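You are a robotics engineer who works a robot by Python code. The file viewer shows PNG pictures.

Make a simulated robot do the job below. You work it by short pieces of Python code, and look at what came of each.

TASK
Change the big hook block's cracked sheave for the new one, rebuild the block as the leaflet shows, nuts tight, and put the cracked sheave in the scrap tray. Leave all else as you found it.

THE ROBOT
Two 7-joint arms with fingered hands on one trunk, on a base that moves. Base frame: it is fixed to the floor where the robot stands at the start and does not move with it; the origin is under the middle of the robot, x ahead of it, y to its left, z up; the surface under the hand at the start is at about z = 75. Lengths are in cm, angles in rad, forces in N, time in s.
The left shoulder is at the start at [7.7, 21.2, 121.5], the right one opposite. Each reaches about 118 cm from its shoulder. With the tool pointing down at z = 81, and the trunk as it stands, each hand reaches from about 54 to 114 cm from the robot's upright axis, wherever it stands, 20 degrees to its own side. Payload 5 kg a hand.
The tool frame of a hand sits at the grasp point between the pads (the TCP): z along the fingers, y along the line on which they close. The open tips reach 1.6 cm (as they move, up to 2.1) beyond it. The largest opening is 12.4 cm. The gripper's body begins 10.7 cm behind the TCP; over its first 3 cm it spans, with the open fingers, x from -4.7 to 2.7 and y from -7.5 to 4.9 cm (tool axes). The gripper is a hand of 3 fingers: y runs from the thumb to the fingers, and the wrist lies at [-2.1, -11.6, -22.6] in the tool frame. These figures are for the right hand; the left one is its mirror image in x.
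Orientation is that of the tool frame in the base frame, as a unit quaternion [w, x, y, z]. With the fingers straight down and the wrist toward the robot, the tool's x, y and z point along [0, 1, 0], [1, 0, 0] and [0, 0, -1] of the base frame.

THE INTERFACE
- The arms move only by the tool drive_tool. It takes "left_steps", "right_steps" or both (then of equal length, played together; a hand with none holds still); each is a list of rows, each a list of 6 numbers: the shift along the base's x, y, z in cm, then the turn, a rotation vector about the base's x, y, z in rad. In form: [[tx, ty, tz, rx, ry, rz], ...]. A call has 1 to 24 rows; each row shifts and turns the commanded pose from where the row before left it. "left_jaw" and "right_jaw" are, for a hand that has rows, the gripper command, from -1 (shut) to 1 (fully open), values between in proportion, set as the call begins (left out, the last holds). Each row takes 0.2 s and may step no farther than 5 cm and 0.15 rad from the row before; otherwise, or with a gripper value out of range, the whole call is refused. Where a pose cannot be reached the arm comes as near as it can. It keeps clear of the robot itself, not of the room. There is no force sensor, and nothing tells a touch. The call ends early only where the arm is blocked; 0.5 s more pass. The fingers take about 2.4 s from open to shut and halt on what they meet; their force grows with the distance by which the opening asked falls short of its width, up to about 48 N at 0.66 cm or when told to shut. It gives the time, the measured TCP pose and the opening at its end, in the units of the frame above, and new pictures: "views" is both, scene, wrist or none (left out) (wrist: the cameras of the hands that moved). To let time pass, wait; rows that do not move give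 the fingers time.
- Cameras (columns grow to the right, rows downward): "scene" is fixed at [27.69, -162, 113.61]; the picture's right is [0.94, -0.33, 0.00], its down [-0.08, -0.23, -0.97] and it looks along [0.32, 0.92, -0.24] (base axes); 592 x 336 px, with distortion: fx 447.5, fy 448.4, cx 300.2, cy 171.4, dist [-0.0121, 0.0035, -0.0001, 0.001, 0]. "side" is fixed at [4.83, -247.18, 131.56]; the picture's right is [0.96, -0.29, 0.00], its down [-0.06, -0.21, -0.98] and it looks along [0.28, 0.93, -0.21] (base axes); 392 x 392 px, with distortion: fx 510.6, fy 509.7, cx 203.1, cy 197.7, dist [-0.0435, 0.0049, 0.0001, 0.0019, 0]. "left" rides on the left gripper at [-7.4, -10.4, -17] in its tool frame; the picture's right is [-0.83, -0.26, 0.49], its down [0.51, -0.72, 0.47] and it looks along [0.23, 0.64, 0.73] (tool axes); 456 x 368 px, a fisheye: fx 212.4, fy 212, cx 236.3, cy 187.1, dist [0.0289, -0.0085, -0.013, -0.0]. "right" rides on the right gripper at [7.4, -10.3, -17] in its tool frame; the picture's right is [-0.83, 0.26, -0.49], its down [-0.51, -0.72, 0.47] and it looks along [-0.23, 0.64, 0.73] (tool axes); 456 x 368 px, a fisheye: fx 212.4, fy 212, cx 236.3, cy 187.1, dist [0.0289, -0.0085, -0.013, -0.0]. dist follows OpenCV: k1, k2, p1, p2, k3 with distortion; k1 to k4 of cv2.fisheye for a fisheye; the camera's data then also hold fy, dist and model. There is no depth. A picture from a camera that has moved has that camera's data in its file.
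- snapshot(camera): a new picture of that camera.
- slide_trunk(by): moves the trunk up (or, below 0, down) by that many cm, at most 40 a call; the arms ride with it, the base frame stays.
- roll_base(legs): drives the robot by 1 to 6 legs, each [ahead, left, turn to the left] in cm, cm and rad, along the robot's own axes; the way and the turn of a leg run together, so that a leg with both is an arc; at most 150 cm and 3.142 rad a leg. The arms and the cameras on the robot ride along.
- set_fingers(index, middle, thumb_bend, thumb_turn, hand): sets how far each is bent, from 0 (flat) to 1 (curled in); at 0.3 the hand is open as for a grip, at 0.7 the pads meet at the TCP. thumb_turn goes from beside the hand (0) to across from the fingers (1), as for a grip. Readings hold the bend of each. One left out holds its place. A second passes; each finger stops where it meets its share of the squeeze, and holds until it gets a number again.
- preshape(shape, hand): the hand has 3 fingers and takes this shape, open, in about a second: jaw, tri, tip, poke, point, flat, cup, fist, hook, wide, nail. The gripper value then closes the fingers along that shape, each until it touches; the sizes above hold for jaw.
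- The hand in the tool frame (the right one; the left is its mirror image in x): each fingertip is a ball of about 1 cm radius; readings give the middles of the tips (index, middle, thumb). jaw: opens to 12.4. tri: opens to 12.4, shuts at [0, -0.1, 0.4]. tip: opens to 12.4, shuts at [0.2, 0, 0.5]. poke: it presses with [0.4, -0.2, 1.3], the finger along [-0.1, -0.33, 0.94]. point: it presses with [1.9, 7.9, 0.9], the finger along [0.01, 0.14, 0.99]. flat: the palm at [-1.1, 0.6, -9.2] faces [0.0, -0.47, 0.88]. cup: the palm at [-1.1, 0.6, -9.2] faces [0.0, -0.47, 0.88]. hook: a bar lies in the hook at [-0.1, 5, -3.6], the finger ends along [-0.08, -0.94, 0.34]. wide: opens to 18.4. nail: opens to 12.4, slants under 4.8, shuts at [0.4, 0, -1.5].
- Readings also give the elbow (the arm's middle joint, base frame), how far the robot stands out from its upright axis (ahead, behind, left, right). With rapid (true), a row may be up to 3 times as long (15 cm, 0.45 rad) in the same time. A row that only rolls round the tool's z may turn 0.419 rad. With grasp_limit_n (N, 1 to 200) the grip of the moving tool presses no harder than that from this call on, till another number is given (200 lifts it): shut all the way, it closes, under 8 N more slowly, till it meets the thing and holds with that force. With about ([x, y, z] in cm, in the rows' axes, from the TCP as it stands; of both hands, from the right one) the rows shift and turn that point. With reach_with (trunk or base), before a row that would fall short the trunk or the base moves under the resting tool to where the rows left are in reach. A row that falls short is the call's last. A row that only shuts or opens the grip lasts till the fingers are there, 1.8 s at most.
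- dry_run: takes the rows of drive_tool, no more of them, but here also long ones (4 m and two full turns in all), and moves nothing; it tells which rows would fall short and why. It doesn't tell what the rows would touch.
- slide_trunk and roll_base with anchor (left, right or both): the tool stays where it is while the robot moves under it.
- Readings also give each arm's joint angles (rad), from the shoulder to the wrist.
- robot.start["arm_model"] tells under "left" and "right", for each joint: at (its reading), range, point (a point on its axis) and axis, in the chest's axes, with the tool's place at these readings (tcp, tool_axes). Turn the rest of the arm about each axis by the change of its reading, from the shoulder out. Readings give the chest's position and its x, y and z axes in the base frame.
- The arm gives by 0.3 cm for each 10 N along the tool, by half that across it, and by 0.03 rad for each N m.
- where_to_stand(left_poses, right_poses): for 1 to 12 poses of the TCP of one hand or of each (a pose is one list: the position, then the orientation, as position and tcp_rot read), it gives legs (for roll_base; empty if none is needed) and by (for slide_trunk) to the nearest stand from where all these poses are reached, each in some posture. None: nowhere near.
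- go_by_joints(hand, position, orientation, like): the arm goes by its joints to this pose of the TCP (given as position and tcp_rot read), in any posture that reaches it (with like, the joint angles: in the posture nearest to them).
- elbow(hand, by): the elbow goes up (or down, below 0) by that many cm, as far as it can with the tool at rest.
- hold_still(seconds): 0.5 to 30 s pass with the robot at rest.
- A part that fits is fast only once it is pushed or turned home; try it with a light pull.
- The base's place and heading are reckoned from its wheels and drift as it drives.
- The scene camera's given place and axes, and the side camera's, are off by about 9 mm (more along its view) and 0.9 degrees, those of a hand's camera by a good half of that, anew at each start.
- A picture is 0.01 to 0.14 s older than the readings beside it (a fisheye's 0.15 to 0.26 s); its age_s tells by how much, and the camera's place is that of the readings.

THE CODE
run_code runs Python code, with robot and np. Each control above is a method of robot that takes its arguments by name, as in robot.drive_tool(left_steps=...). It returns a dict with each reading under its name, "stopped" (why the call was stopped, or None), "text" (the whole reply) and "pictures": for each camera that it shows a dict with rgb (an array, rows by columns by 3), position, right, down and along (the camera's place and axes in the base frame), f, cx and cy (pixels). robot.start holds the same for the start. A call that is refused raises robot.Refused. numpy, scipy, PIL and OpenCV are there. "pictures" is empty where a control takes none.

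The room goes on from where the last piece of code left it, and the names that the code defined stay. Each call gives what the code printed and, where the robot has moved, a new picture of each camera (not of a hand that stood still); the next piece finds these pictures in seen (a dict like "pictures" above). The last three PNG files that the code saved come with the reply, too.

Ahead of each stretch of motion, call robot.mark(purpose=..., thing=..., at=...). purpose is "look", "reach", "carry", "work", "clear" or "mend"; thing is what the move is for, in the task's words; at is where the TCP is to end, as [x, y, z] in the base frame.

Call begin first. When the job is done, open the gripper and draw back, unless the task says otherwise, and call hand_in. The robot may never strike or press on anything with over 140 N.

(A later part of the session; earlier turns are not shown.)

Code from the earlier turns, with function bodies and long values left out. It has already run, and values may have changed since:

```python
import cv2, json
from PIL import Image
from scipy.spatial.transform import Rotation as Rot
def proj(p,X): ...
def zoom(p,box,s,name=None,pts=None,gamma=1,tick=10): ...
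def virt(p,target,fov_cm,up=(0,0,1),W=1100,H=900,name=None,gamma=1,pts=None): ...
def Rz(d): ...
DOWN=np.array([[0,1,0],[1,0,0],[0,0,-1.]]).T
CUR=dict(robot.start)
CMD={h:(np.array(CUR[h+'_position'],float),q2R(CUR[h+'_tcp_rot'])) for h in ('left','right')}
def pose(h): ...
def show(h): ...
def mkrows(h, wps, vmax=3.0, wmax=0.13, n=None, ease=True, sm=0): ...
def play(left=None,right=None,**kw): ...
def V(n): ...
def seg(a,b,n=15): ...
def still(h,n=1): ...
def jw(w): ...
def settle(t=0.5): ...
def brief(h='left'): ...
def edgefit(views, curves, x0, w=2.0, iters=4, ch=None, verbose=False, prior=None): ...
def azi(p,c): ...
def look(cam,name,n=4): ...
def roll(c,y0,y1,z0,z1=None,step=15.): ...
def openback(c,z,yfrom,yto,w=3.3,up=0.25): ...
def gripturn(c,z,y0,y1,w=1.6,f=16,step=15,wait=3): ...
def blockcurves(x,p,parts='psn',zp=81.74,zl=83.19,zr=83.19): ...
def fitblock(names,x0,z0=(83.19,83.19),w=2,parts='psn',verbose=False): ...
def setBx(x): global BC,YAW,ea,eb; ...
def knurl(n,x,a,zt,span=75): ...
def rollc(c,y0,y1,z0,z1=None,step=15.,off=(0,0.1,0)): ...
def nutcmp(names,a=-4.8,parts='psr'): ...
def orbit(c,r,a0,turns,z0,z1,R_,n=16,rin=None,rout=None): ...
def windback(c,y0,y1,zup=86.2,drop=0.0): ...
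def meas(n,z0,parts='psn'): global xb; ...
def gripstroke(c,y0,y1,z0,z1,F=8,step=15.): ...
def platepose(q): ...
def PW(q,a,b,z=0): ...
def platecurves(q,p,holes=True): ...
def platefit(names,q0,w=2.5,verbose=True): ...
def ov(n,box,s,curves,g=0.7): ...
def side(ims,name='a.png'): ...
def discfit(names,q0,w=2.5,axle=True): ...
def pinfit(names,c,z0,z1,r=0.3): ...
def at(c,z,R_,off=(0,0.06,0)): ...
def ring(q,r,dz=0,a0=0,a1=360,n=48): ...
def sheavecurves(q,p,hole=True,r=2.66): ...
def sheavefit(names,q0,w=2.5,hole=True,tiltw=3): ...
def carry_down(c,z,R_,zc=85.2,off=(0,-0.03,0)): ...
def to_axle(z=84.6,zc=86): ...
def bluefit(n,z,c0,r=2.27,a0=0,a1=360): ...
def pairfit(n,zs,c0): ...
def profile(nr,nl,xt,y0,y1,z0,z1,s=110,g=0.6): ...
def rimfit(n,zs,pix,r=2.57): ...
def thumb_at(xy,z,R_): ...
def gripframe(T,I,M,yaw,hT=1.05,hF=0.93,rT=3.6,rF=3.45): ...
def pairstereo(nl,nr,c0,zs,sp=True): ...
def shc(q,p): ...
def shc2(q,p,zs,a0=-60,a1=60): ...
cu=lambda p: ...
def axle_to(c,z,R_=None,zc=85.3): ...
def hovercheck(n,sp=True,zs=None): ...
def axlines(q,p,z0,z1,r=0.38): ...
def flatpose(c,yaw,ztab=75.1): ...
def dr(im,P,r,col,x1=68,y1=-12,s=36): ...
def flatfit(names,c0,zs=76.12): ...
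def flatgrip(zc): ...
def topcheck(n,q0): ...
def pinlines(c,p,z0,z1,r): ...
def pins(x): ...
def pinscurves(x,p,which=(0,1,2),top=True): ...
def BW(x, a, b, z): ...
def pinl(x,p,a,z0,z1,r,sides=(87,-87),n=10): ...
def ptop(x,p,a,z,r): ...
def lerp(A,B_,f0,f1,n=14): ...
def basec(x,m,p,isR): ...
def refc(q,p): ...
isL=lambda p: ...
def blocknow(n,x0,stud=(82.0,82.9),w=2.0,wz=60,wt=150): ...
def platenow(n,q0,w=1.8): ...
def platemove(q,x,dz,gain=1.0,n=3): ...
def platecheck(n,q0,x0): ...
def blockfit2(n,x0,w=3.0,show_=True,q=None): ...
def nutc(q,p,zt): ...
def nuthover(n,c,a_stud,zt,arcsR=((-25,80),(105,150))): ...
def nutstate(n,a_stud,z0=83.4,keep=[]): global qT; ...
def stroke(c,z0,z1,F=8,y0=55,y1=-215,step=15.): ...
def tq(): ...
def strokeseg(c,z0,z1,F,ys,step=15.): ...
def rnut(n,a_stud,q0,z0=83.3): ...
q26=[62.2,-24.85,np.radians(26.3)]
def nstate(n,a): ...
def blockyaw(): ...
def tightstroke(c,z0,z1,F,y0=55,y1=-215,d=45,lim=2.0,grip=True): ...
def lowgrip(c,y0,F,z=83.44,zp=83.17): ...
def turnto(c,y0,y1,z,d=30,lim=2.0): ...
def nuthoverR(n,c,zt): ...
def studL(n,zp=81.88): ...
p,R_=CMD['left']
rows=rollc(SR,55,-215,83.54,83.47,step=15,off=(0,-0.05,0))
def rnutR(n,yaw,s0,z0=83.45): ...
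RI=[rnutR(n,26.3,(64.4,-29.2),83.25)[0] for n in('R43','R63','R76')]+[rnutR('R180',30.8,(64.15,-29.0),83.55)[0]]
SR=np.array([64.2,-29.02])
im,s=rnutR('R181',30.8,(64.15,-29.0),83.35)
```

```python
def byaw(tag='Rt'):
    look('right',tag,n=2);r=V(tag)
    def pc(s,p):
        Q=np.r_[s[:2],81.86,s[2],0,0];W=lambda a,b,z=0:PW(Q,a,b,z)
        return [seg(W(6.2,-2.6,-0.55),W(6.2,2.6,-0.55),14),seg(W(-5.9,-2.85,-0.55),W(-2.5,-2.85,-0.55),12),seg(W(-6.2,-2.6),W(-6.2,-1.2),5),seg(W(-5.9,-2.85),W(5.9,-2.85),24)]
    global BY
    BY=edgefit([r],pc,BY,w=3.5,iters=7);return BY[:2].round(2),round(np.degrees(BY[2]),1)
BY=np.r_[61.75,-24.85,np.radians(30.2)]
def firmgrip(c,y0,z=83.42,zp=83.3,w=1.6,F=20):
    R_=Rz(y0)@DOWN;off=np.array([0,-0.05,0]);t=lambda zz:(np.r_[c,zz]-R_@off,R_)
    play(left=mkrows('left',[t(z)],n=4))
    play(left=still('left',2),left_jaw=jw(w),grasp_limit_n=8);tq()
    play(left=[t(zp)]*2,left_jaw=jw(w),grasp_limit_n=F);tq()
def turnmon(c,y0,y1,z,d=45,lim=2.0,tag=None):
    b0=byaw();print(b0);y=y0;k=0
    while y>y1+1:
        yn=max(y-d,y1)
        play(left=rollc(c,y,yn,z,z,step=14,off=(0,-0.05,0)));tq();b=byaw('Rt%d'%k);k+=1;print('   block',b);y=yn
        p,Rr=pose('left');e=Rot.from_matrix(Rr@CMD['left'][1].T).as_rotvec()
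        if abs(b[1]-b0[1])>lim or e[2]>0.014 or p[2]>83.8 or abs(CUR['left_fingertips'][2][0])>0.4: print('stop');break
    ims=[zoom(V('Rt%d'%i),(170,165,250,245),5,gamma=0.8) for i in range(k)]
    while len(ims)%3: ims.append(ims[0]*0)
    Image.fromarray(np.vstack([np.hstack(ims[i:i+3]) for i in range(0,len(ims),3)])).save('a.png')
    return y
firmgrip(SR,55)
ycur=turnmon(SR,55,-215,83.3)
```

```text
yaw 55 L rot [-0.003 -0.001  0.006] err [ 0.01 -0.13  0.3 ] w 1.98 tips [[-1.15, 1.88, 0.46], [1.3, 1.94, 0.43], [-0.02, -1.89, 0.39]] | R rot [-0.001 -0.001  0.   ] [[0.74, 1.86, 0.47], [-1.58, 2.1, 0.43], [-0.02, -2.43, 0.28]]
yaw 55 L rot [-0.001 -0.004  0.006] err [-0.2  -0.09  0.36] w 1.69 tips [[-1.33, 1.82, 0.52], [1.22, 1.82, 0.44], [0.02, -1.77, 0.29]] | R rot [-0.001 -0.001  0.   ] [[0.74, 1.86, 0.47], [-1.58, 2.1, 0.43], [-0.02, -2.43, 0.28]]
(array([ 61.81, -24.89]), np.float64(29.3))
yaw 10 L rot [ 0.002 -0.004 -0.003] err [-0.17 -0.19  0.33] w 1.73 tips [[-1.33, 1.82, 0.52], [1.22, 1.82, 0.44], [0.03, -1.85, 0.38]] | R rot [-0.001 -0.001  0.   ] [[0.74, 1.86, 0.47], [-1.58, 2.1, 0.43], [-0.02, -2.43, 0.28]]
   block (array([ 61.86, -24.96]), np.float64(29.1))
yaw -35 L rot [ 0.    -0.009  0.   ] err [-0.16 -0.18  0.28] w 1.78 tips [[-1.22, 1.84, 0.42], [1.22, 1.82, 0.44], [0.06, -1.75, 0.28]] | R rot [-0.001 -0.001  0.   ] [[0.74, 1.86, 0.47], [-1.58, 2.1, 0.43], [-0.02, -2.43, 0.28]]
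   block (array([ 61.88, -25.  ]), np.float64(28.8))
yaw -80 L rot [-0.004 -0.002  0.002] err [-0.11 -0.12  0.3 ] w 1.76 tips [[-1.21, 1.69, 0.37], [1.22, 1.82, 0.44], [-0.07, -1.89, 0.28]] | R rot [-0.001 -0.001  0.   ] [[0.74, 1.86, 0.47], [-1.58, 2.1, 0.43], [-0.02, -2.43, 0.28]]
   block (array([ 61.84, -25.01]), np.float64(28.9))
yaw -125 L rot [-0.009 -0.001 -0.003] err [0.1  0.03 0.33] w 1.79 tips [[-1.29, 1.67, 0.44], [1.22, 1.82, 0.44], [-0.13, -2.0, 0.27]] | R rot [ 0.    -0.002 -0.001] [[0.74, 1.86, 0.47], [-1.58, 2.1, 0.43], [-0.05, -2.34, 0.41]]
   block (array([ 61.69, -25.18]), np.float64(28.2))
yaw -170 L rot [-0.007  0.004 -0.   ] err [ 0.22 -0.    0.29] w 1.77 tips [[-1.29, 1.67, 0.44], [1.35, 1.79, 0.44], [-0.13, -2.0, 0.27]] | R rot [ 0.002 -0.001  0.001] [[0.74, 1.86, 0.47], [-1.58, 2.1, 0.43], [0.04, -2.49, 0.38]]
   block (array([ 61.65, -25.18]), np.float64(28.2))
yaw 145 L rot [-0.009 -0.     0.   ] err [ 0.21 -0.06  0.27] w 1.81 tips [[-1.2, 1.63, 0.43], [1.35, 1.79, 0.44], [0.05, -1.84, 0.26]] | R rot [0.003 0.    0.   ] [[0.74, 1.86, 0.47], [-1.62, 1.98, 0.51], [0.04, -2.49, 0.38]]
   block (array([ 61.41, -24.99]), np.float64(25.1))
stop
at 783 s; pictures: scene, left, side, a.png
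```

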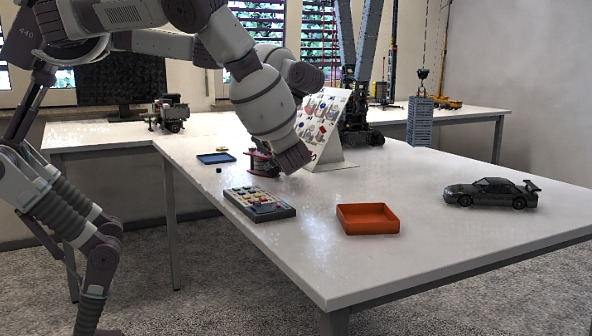

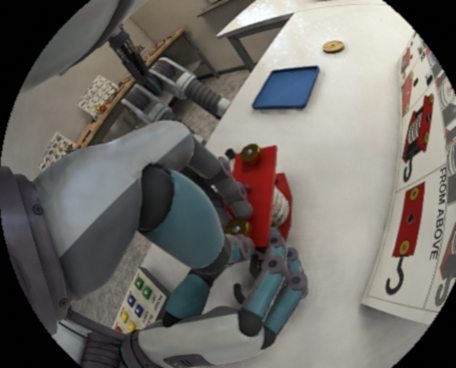

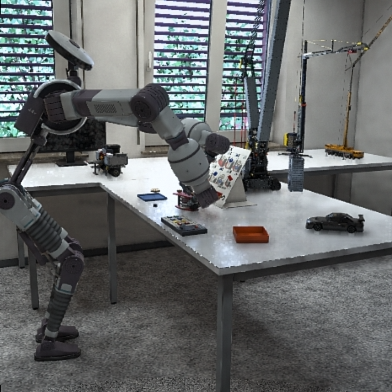

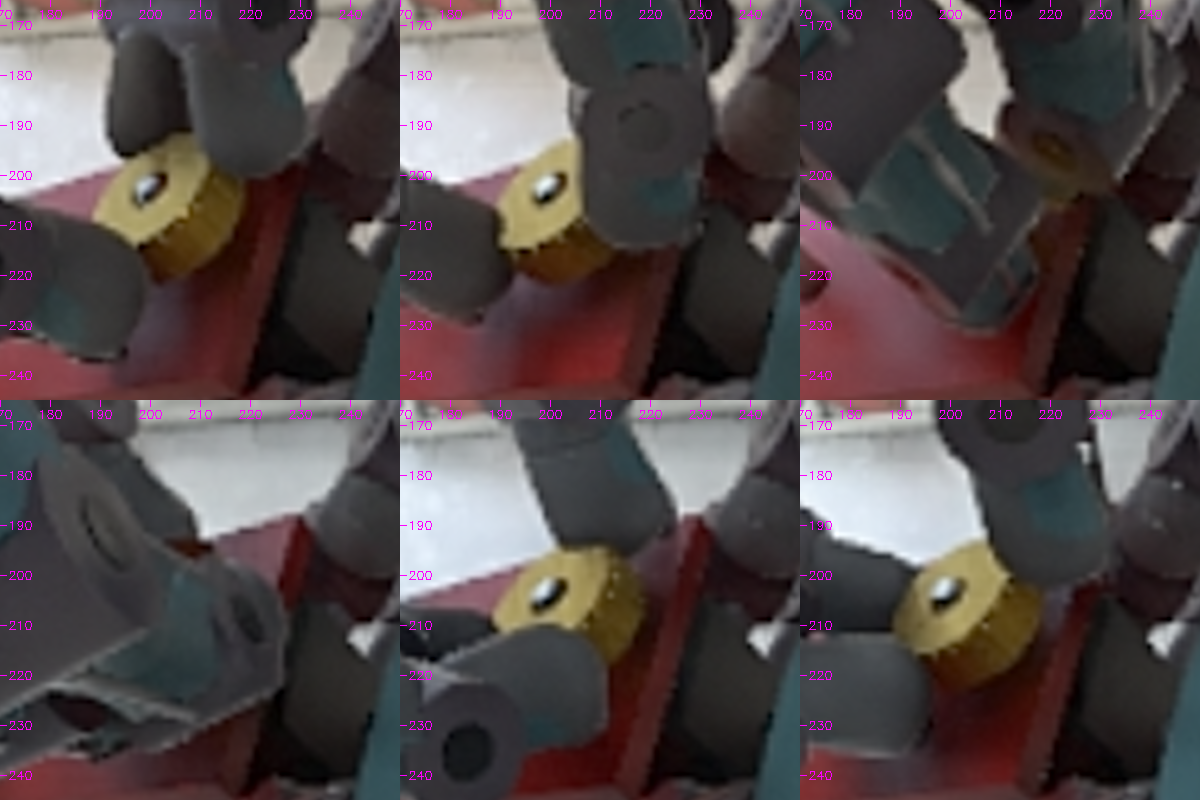

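```python
windback(SR,-215,55,86.0);settle(0.5);look('right','R182');look('left','L182')
im,s=rnutR('R182',29,(64.15,-29.0),83.3);RI.append(im);Image.fromarray(np.hstack([RI[1]]+RI[-2:])).save('b.png')
BY=np.r_[61.8,-24.9,s[2]]
firmgrip(SR,55)
ycur=turnmon(SR,55,-215,83.3,d=30)
```

```text
R182 [ 64.11 -29.  ] yaw 28.5 h 1.46
yaw 55 L rot [ 0.002 -0.001  0.002] err [-0.22  0.09  0.33] w 1.98 tips [[-1.28, 1.95, 0.53], [1.32, 1.79, 0.48], [-0.05, -2.05, 0.27]] | R rot [-0.     0.    -0.001] [[0.74, 1.86, 0.47], [-1.63, 1.99, 0.46], [0.01, -2.42, 0.38]]
yaw 55 L rot [-0.001 -0.002 -0.   ] err [-0.21  0.14  0.45] w 1.66 tips [[-1.2, 1.79, 0.56], [1.34, 1.57, 0.41], [0.0, -1.96, 0.23]] | R rot [-0.     0.    -0.001] [[0.74, 1.86, 0.47], [-1.63, 1.99, 0.46], [0.01, -2.42, 0.38]]
(array([ 61.85, -24.83]), np.float64(28.2))
yaw 25 L rot [0.001 0.002 0.003] err [-0.07 -0.04  0.5 ] w 1.62 tips [[-1.35, 1.81, 0.52], [1.33, 1.64, 0.5], [0.07, -2.02, 0.32]] | R rot [-0.     0.    -0.001] [[0.74, 1.86, 0.47], [-1.69, 2.12, 0.52], [0.01, -2.42, 0.38]]
   block (array([ 61.87, -24.88]), np.float64(28.2))
yaw -5 L rot [ 0.007 -0.005 -0.002] err [-0.02  0.02  0.47] w 1.73 tips [[-1.35, 1.81, 0.52], [1.14, 1.62, 0.42], [0.07, -2.02, 0.32]] | R rot [-0.     0.    -0.001] [[0.74, 1.86, 0.47], [-1.69, 2.12, 0.52], [0.01, -2.42, 0.38]]
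   block (array([ 61.91, -24.95]), np.float64(28.0))
yaw -35 L rot [-0.001 -0.007  0.   ] err [-0.15  0.07  0.36] w 1.67 tips [[-1.17, 1.77, 0.51], [1.22, 1.7, 0.54], [-0.05, -2.03, 0.46]] | R rot [-0.     0.    -0.001] [[0.74, 1.86, 0.47], [-1.69, 2.12, 0.52], [0.01, -2.42, 0.38]]
   block (array([ 61.85, -24.94]), np.float64(28.0))
yaw -65 L rot [ 0.002 -0.008  0.003] err [-0.07  0.07  0.31] w 1.73 tips [[-1.23, 1.71, 0.42], [1.24, 1.58, 0.54], [-0.03, -2.13, 0.31]] | R rot [-0.     0.    -0.001] [[0.74, 1.86, 0.47], [-1.69, 2.12, 0.52], [0.01, -2.42, 0.38]]
   block (array([ 61.92, -24.96]), np.float64(27.9))
yaw -95 L rot [-0.004 -0.002  0.001] err [-0.04 -0.    0.42] w 1.63 tips [[-1.18, 1.5, 0.49], [1.29, 1.65, 0.51], [0.03, -2.19, 0.37]] | R rot [-0.     0.    -0.001] [[0.74, 1.86, 0.47], [-1.69, 2.12, 0.52], [0.01, -2.42, 0.38]]
   block (array([ 61.92, -24.92]), np.float64(28.1))
yaw -125 L rot [-0.003 -0.003  0.005] err [ 0.03 -0.08  0.55] w 1.67 tips [[-1.17, 1.56, 0.57], [1.31, 1.54, 0.36], [-0.14, -2.1, 0.41]] | R rot [-0.002  0.001 -0.004] [[0.74, 1.86, 0.47], [-1.67, 2.05, 0.6], [0.01, -2.42, 0.38]]
   block (array([ 61.92, -24.96]), np.float64(27.5))
stop
at 801 s; pictures: scene, left, side, b.png, a.png
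```

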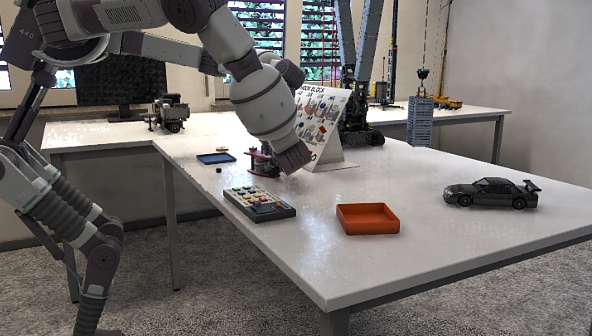

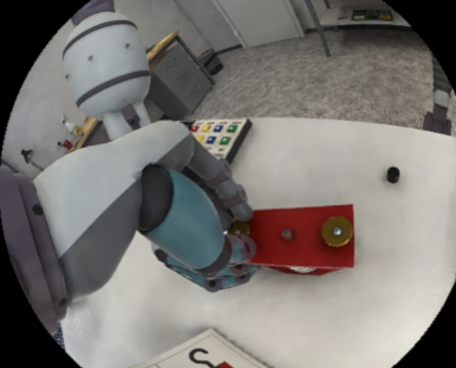

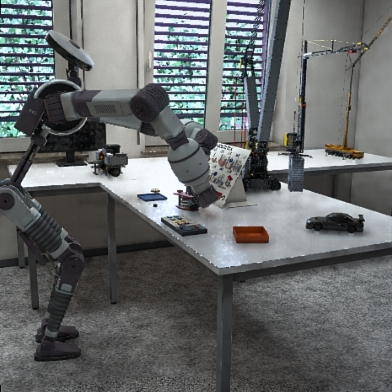

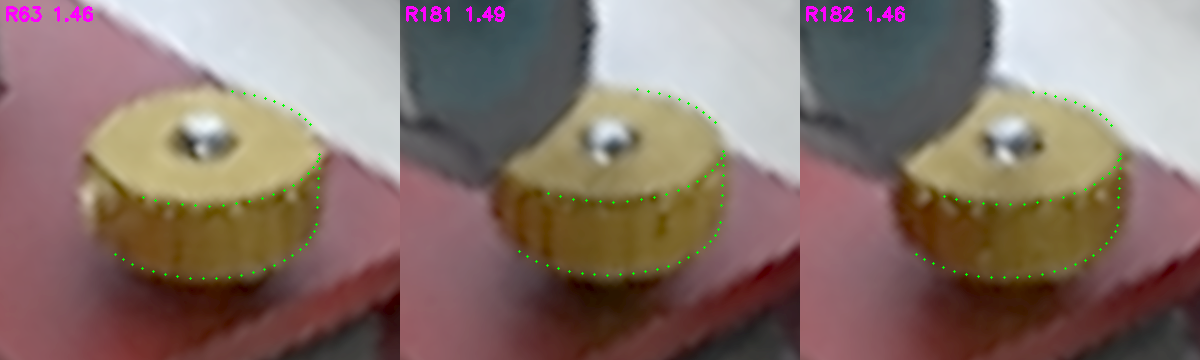

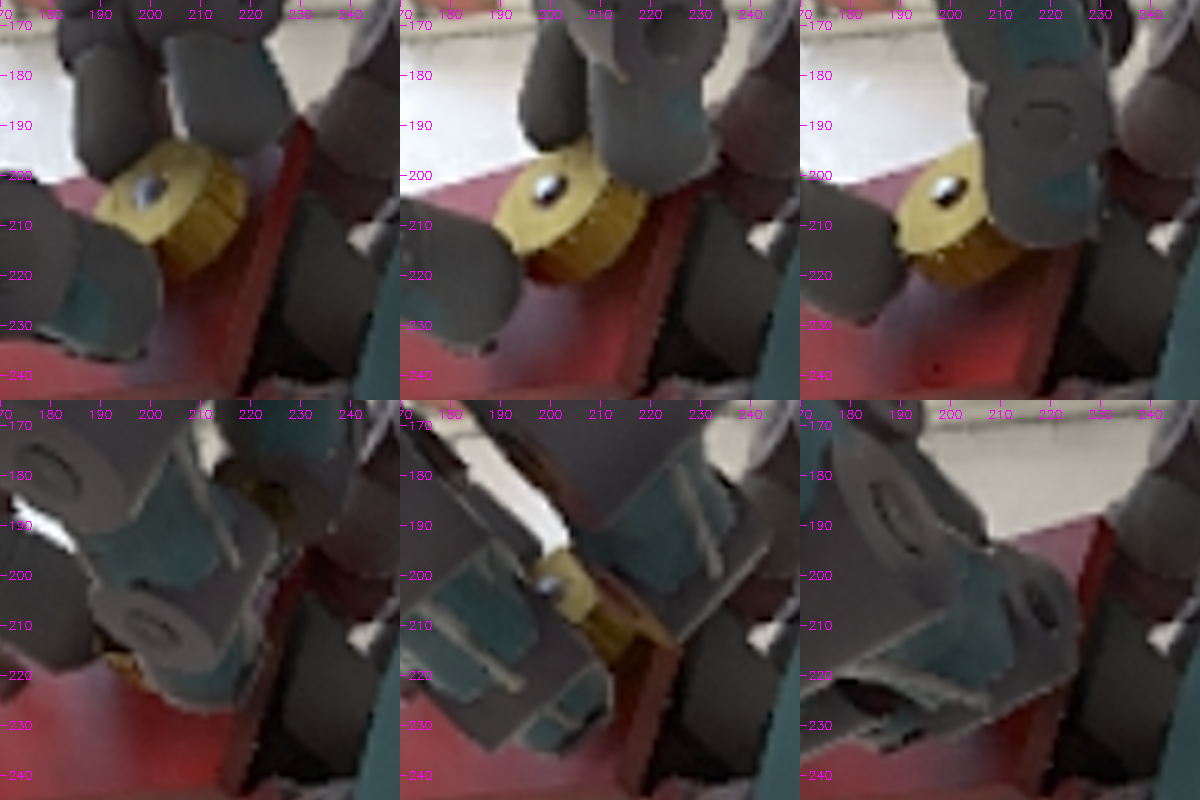

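```python
def knurl(n,c,zt,a0=-35,a1=70):
    r=V(n);az=azi(r,np.r_[c,zt]);th=np.radians(np.arange(a0,a1,0.5)+az)
    im=np.asarray(r['rgb']).astype(np.float32)[...,:2].mean(2);S=0
    for dz in(-0.25,-0.4,-0.55,-0.7):
        P=np.stack([c[0]+1.27*np.cos(th),c[1]+1.27*np.sin(th),0*th+zt+dz],1);uv=proj(r,P).astype(np.float32)
        S=S+cv2.remap(im,uv[None,:,0],uv[None,:,1],cv2.INTER_CUBIC)[0]
    from scipy.ndimage import gaussian_filter1d as g
    S=np.log(np.maximum(S,1));S=S-g(S,18,mode='nearest');w=np.hanning(len(S));F=(S*w*np.exp(-1j*24*th)).sum()/w.sum()
    return round(float(np.degrees(-np.angle(F))/24%15),1),round(float(abs(F)),3)
def nutpose(n,c0,z0):
    r=V(n)
    def nc(q,p):
        Q=[q[0],q[1],q[2],0,0];a=azi(p,np.array(Q[:3]));return [ring(Q,1.28,-0.92,a-20,a+70,18),ring(Q,1.28,0,a-20,a+70,18),ring(Q,0.27,0.0,n=12)]
    return edgefit([r],nc,[c0[0],c0[1],z0],w=2,iters=6,prior=lambda q:[(q[1]-c0[1])*30])
y=ycur;ims=[]
for k,yn in enumerate((-190,-194,-198,-202)):
    play(left=rollc(SR,y,yn,83.3,83.3,step=14,off=(0,-0.05,0)) if abs(yn-y)>10 else rollc(SR,y,yn,83.3,83.3,step=14,off=(0,-0.05,0))[-1:]);y=yn;settle(0.5);tq()
    look('right','Rk%d'%k,n=6);q=nutpose('Rk%d'%k,(64.15,-29.05),83.3);print(q.round(2),knurl('Rk%d'%k,q[:2],q[2]))
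    ims.append(virt(V('Rk%d'%k),np.r_[64.15,-29.05,82.9],4,W=420,H=380,gamma=0.7))
ycur=y;Image.fromarray(np.hstack(ims)).save('a.png')
```

```text
yaw 170 L rot [-0.006  0.     0.002] err [-0.16 -0.17  0.39] w 1.57 tips [[-1.17, 1.72, 0.48], [1.19, 1.56, 0.41], [0.11, -2.11, 0.47]] | R rot [ 0.    -0.    -0.003] [[0.74, 1.86, 0.47], [-1.67, 2.05, 0.6], [0.1, -2.52, 0.39]]
[ 64.11 -29.05  83.18] (12.3, 0.019)
yaw 166 L rot [-0.009 -0.002  0.001] err [-0.07 -0.22  0.27] w 1.65 tips [[-1.21, 1.83, 0.48], [1.21, 1.44, 0.37], [0.11, -2.11, 0.47]] | R rot [ 0.001 -0.001 -0.002] [[0.74, 1.86, 0.47], [-1.67, 2.05, 0.6], [0.1, -2.52, 0.39]]
[ 64.01 -29.05  83.21] (0.1, 0.022)
yaw 162 L rot [-0.002  0.006  0.   ] err [-0.1  -0.09  0.27] w 1.8 tips [[-1.21, 1.83, 0.48], [1.27, 1.56, 0.35], [-0.01, -2.1, 0.27]] | R rot [ 0.001 -0.001 -0.002] [[0.74, 1.86, 0.47], [-1.67, 2.05, 0.6], [0.1, -2.52, 0.39]]
[ 64.04 -29.05  83.22] (13.2, 0.021)
yaw 158 L rot [-0.004  0.007 -0.   ] err [-0.16 -0.14  0.27] w 1.86 tips [[-1.17, 1.78, 0.49], [1.28, 1.55, 0.43], [0.03, -2.2, 0.31]] | R rot [ 0.001 -0.001 -0.002] [[0.74, 1.86, 0.47], [-1.67, 2.05, 0.6], [0.1, -2.52, 0.39]]
[ 63.96 -29.05  83.3 ] (3.1, 0.022)
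at 807 s; pictures: scene, left, side, a.png
```

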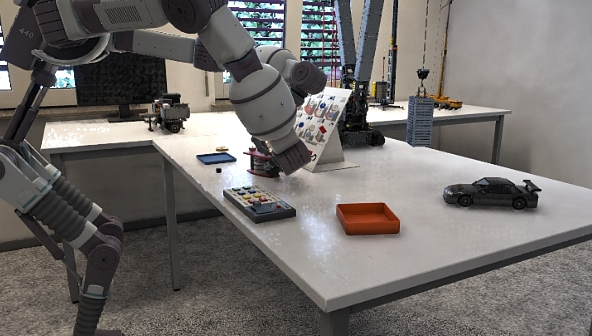

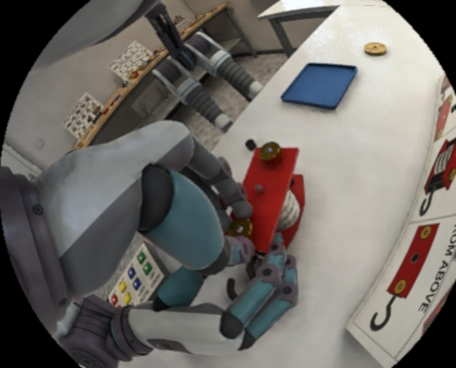

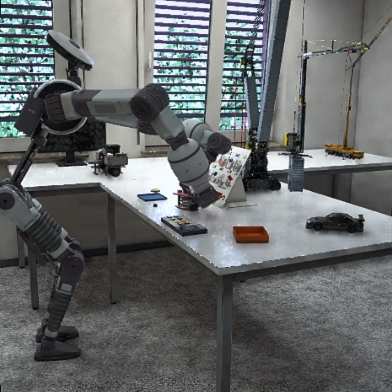

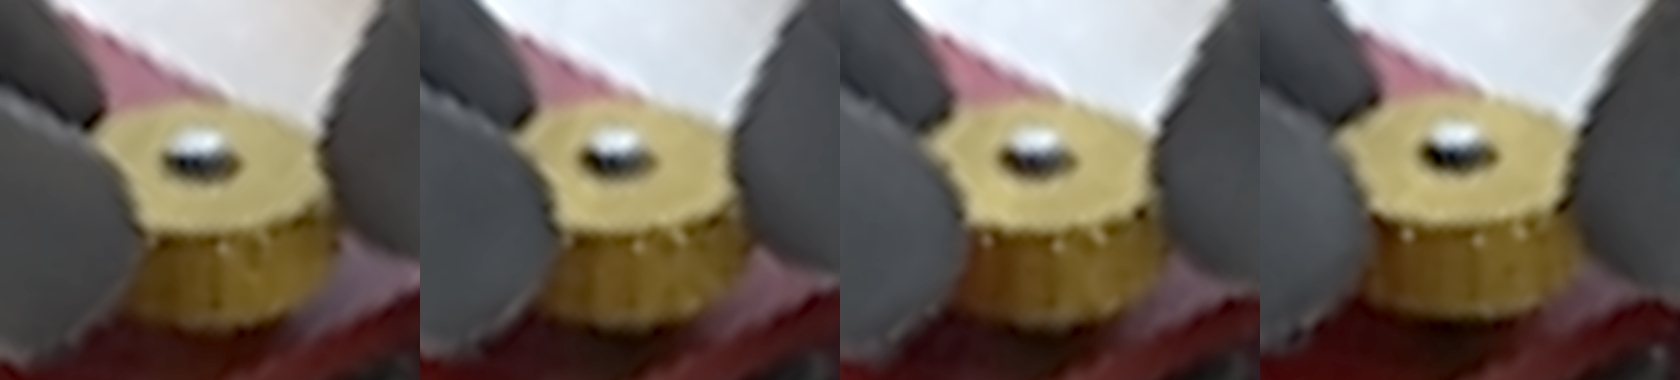

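```python
def windshort(c,y0,y1,zup=85.6):
    p,R_=CMD['left']
    play(left=[(p+[0,0,0.25],R_)]*2+mkrows('left',[(np.r_[c[:2],zup],None)],n=3),left_jaw=jw(3.4))
    play(left=roll(c,y0,y1,zup,step=18))
def deepgrip(c,y0,z=83.2,zp=83.08,w=1.45,F=22):
    R_=Rz(y0)@DOWN;off=np.array([0,-0.05,0]);t=lambda zz:(np.r_[c,zz]-R_@off,R_)
    play(left=mkrows('left',[t(z)],n=5),left_jaw=jw(2.9));tq()
    play(left=still('left',2),left_jaw=jw(w),grasp_limit_n=F);tq()
    play(left=[t(zp)]*2);tq()
robot.mark(purpose='work',thing='second nut',at=[64.15,-29.05,83.2])
SR=np.array([64.15,-29.03])
windshort(SR,ycur,-160)
deepgrip(SR,-160)
def kshot(k,c=(64.15,-29.05)):
    look('right','Rk%d'%k,n=6);return virt(V('Rk%d'%k),np.r_[c,82.9],4,W=420,H=380,gamma=0.7)
BY=np.r_[61.85,-24.9,np.radians(28)]
settle(0.5);ims=[kshot(0)];print(byaw())
Image.fromarray(np.hstack(ims)).save('a.png')
```

```text
yaw -160 L rot [-0.003 -0.    -0.001] err [ 0.09 -0.05  0.24] w 2.83 tips [[-1.24, 2.39, 0.49], [1.32, 2.38, 0.45], [0.02, -2.52, 0.44]] | R rot [ 0.    -0.    -0.003] [[0.74, 1.86, 0.47], [-1.67, 2.05, 0.6], [-0.03, -2.4, 0.36]]
yaw -160 L rot [ 0.    -0.003  0.001] err [0.13 0.04 0.26] w 1.72 tips [[-1.14, 1.62, 0.51], [1.31, 1.66, 0.31], [0.01, -1.87, 0.27]] | R rot [-0.     0.002 -0.002] [[1.04, 1.89, 0.46], [-1.67, 2.05, 0.6], [0.08, -2.45, 0.41]]
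yaw -160 L rot [ 0.    -0.003  0.002] err [0.13 0.04 0.38] w 1.73 tips [[-1.14, 1.62, 0.51], [1.31, 1.66, 0.31], [0.01, -1.87, 0.27]] | R rot [-0.     0.002 -0.002] [[1.04, 1.89, 0.46], [-1.67, 2.05, 0.6], [0.08, -2.45, 0.41]]
(array([ 61.83, -24.96]), np.float64(27.4))
at 813 s; pictures: scene, left, side, a.png
```

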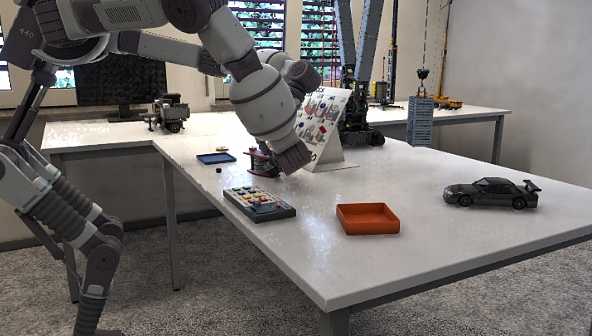

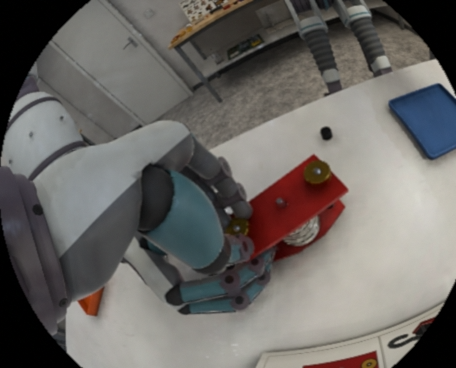

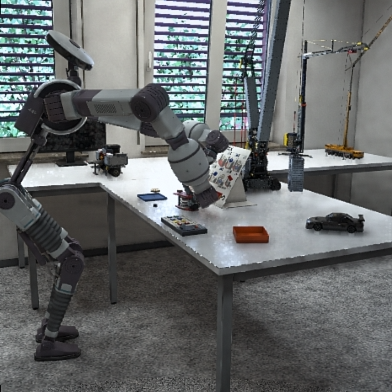

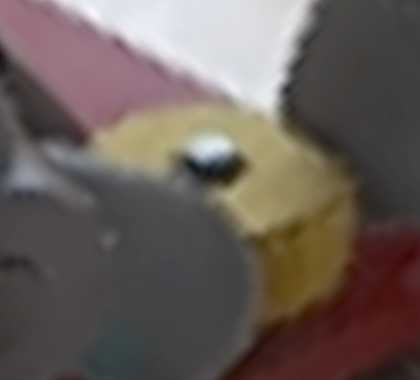

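```python
y=-160;ims=[];b0=byaw()
for k,yn in enumerate((-171,-182,-193,-204)):
    play(left=rollc(SR,y,yn,83.1,83.1,step=14,off=(0,-0.05,0)));y=yn;settle(0.5);tq()
    ims.append(kshot(k+1));b=byaw();print('  ',b)
    e=Rot.from_matrix(pose('left')[1]@CMD['left'][1].T).as_rotvec()
    if abs(b[1]-b0[1])>3.5 or e[2]>0.014 or abs(CUR['left_fingertips'][2][0])>0.5: print('stop');break
ycur=y;Image.fromarray(np.hstack(ims)).save('a.png')
```

```text
yaw -171 L rot [0.    0.    0.007] err [0.12 0.03 0.35] w 1.76 tips [[-1.14, 1.62, 0.51], [1.31, 1.66, 0.31], [-0.13, -1.91, 0.3]] | R rot [ 0.002  0.001 -0.001] [[1.04, 1.89, 0.46], [-1.63, 1.94, 0.38], [0.08, -2.45, 0.41]]
   (array([ 61.65, -24.86]), np.float64(26.7))
yaw 178 L rot [-0.001 -0.004  0.012] err [ 0.12 -0.03  0.32] w 1.72 tips [[-1.14, 1.62, 0.51], [1.31, 1.66, 0.31], [-0.13, -1.91, 0.3]] | R rot [ 0.001  0.001 -0.003] [[1.04, 1.89, 0.46], [-1.63, 1.94, 0.38], [0.08, -2.45, 0.41]]
   (array([ 61.67, -24.86]), np.float64(26.3))
yaw 167 L rot [0.002 0.004 0.006] err [-0.03 -0.06  0.31] w 1.63 tips [[-1.12, 1.7, 0.5], [1.37, 1.64, 0.39], [0.27, -1.81, 0.32]] | R rot [-0.001 -0.002 -0.004] [[1.04, 1.89, 0.46], [-1.63, 1.94, 0.38], [0.08, -2.45, 0.41]]
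   (array([ 61.64, -24.82]), np.float64(24.0))
yaw 156 L rot [-0.001  0.004  0.01 ] err [-0.06 -0.12  0.32] w 1.74 tips [[-1.14, 1.83, 0.44], [1.19, 1.55, 0.31], [0.04, -1.89, 0.39]] | R rot [ 0.002 -0.    -0.005] [[1.04, 1.89, 0.46], [-1.63, 1.94, 0.38], [0.08, -2.45, 0.41]]
   (array([ 61.61, -24.83]), np.float64(23.8))
stop
at 818 s; pictures: scene, left, side, a.png
```

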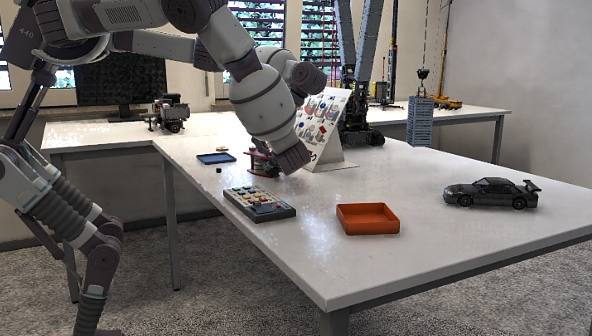

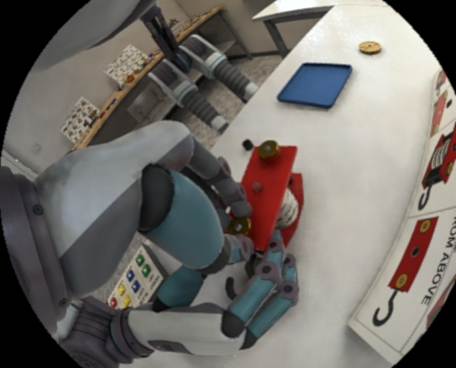

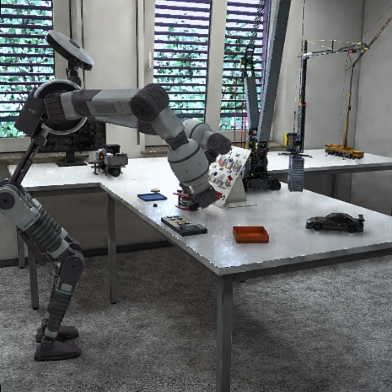

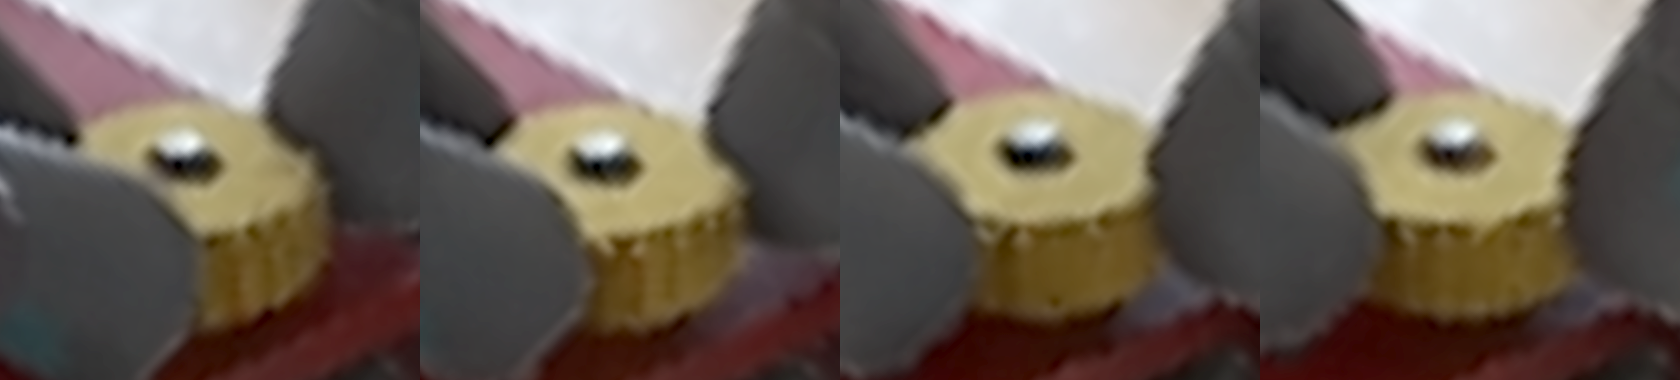

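```python
import linecache,re
ks=[k for k in linecache.cache if re.fullmatch(r'code\d+',k)];ks.sort(key=lambda k:int(k[4:]))
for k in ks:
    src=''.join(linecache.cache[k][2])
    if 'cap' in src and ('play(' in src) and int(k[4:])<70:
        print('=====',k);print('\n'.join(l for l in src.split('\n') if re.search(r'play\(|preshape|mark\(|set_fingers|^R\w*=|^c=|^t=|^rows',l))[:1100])
```

```text
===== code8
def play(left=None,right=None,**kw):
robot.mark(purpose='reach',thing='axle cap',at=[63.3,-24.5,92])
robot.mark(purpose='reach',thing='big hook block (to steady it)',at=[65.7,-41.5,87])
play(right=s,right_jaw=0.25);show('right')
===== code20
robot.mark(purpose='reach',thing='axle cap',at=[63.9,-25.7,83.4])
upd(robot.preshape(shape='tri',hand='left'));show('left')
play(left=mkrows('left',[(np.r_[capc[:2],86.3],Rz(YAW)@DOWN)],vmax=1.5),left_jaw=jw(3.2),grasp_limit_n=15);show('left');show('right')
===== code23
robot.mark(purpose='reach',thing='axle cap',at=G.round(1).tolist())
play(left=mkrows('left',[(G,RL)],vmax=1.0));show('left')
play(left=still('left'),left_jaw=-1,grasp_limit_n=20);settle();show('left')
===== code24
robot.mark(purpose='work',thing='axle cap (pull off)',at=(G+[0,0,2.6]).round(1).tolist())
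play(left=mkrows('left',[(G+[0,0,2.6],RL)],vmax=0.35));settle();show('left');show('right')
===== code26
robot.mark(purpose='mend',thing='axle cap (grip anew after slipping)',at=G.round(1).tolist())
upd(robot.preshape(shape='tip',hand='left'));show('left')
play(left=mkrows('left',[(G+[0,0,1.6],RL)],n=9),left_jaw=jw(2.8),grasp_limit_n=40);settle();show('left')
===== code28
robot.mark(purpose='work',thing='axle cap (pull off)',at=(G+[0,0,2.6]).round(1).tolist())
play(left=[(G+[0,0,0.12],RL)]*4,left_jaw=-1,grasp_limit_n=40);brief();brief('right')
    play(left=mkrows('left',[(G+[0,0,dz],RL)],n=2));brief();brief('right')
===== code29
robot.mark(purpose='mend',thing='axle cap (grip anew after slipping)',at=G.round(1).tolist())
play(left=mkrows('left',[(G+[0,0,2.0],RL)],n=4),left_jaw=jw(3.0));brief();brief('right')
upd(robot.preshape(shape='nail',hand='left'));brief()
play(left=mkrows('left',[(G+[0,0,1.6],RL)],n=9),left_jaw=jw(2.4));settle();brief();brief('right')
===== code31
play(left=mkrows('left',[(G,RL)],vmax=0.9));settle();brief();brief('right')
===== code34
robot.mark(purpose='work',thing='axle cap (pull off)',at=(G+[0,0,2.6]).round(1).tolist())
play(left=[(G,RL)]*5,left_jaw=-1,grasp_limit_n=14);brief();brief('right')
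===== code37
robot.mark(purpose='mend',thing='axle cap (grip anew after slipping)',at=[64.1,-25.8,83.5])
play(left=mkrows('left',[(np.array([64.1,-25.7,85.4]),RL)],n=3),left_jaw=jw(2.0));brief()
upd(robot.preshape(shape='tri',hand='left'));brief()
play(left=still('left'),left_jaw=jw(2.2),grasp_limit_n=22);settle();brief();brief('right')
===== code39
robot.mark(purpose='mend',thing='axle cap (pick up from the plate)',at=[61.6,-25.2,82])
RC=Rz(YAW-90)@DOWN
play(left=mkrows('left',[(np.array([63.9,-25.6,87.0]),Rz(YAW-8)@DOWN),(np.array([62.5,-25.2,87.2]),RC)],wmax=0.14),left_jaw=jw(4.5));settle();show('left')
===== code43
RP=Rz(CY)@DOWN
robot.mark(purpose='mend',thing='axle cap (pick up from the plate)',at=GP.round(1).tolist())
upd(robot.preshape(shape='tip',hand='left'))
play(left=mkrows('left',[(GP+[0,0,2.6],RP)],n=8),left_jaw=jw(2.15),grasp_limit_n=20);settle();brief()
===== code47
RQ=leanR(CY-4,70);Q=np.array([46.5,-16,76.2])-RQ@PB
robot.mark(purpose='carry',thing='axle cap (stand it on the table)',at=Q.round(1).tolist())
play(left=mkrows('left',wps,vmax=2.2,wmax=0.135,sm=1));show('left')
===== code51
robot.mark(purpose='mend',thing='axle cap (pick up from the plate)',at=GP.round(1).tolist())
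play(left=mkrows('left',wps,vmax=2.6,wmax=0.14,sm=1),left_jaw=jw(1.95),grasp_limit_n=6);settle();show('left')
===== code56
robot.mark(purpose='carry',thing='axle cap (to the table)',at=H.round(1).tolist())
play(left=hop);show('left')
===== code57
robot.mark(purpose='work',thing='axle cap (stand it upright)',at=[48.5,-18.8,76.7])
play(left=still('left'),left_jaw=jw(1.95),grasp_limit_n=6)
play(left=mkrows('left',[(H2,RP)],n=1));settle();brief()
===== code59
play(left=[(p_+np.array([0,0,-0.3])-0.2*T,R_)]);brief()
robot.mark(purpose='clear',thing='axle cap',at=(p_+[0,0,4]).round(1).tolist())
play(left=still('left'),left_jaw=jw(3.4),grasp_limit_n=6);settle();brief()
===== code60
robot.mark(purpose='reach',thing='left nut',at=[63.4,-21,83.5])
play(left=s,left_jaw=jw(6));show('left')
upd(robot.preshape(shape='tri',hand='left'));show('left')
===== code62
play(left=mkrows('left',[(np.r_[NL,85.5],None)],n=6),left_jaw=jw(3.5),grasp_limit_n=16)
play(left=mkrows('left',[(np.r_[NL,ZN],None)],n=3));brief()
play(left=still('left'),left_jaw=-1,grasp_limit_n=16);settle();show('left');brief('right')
at 818 s; pictures: none, as the robot has not moved
```

```python
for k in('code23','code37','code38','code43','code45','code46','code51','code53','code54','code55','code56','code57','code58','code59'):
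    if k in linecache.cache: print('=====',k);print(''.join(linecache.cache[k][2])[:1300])
ims=[]
for n in['R5','R6','R7','R8','R9','R13','R14','R15','R16','R22']:
    im=zoom(V(n),(130,175,220,245),3.8,gamma=0.6,tick=1000);cv2.putText(im,n,(5,20),0,0.6,(255,255,0),2);ims.append(im)
Image.fromarray(np.vstack([np.hstack(ims[:5]),np.hstack(ims[5:])])).save('a.png')
```

```text
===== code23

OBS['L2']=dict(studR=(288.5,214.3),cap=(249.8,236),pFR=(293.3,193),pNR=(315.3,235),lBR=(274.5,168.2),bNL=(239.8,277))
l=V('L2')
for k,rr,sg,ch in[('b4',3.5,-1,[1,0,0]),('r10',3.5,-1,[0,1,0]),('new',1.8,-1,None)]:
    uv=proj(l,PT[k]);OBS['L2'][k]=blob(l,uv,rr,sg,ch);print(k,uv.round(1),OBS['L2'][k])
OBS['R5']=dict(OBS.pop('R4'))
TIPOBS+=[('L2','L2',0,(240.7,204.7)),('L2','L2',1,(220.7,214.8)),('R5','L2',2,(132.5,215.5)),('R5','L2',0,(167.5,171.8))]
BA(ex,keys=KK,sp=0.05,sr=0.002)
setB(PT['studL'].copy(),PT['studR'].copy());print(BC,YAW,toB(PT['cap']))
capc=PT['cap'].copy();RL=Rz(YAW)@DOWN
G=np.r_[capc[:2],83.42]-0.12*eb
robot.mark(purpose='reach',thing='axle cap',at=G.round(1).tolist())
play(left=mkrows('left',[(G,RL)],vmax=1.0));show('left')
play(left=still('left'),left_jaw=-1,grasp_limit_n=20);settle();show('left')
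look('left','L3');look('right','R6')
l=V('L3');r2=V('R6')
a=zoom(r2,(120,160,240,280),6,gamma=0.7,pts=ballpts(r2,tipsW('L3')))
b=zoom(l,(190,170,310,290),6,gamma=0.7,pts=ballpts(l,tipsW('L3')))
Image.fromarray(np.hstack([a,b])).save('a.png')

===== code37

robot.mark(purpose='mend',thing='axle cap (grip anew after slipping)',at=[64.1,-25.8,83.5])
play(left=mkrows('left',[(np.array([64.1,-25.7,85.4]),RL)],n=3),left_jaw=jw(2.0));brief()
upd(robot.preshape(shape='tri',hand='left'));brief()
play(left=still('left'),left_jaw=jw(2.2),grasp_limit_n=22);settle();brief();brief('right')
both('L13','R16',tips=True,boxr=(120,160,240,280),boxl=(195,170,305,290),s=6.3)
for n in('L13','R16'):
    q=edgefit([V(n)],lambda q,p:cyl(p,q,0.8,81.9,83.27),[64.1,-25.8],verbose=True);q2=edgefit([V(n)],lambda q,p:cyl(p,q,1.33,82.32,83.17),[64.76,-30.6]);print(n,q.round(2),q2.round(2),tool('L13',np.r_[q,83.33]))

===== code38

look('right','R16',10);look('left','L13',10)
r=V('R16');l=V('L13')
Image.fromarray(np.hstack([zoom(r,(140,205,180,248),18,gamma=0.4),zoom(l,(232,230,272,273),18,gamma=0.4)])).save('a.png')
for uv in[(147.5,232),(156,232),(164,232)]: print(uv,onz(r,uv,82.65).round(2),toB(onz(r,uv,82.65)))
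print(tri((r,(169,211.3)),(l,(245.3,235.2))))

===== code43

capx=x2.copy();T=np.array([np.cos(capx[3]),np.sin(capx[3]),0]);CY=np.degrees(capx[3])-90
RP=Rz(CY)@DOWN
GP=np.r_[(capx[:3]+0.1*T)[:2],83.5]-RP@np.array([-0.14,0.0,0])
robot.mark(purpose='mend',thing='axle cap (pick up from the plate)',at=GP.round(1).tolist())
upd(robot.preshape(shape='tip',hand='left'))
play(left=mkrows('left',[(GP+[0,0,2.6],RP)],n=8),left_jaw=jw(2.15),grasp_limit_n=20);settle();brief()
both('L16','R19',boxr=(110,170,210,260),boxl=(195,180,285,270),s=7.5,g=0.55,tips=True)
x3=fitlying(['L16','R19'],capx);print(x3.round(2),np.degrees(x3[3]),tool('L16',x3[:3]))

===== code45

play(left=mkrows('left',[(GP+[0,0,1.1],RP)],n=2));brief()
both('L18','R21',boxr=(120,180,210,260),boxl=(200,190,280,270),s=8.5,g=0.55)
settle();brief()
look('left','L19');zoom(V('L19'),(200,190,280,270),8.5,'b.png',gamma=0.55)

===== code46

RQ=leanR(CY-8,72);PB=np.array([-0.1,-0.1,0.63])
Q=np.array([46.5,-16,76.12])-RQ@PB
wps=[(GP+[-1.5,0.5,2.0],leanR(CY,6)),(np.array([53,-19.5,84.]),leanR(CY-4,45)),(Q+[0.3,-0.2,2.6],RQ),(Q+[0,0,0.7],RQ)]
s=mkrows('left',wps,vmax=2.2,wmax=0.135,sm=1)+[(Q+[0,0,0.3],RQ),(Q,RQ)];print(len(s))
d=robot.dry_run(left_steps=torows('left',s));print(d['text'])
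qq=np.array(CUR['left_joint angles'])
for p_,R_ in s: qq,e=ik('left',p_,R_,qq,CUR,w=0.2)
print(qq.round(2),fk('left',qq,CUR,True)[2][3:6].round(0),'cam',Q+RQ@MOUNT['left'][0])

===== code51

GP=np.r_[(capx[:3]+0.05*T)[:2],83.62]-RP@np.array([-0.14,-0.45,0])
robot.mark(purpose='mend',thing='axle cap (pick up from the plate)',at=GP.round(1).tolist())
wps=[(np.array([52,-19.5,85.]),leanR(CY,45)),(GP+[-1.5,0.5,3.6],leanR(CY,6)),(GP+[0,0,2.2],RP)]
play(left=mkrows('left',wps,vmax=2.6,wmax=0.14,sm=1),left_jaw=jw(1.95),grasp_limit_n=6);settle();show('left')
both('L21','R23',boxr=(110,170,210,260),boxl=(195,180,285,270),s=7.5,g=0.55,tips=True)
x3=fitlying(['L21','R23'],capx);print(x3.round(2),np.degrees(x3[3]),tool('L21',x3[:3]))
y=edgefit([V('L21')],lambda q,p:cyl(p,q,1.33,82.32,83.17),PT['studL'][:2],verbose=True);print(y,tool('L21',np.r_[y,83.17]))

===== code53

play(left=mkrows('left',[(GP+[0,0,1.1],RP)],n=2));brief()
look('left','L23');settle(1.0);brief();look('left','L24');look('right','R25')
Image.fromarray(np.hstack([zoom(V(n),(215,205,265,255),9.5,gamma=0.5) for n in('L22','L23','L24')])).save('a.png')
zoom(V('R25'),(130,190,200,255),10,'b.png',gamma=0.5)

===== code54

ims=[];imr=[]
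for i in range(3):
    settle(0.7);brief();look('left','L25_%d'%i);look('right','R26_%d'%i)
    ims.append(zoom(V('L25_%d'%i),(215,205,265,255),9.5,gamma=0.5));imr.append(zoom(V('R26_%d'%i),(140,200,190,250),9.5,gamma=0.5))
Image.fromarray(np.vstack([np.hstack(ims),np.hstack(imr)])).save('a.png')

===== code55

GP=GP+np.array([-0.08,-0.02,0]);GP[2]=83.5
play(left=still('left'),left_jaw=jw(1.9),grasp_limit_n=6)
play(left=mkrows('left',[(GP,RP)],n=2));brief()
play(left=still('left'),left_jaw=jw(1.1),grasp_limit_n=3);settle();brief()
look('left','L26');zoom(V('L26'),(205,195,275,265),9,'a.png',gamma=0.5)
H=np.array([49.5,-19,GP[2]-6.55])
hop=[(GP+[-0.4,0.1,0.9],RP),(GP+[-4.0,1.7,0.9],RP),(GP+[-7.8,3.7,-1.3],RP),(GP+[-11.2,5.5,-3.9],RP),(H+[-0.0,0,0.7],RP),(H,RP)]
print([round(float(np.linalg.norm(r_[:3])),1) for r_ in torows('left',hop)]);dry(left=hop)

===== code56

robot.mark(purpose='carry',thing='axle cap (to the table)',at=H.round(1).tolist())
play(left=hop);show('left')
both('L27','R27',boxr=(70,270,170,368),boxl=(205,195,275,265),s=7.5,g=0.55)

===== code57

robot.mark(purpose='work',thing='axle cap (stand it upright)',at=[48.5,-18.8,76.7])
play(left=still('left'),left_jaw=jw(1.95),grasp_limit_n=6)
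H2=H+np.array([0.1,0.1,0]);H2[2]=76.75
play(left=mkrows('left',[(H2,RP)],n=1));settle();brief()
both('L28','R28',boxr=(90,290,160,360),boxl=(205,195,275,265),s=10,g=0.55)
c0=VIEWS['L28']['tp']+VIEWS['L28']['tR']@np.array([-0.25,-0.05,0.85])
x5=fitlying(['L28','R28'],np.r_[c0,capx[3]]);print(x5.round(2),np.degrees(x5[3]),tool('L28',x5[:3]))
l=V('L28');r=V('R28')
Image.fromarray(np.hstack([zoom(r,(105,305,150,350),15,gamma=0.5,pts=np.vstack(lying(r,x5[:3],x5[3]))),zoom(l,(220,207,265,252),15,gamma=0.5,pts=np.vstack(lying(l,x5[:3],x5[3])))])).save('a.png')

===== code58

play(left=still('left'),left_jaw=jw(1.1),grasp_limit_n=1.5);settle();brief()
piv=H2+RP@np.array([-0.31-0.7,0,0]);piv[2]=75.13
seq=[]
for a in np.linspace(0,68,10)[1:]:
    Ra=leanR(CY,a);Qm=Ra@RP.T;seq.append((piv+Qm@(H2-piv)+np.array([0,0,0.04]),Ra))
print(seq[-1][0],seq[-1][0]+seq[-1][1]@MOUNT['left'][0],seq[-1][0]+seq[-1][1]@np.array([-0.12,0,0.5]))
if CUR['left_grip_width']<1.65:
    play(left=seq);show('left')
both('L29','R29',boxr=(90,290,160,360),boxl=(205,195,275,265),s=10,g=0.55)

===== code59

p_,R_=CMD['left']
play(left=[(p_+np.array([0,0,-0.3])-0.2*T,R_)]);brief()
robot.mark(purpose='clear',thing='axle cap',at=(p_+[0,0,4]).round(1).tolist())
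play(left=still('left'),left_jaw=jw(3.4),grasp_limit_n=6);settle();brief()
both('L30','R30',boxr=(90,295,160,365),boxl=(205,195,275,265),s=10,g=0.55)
at 818 s; pictures: a.png
```

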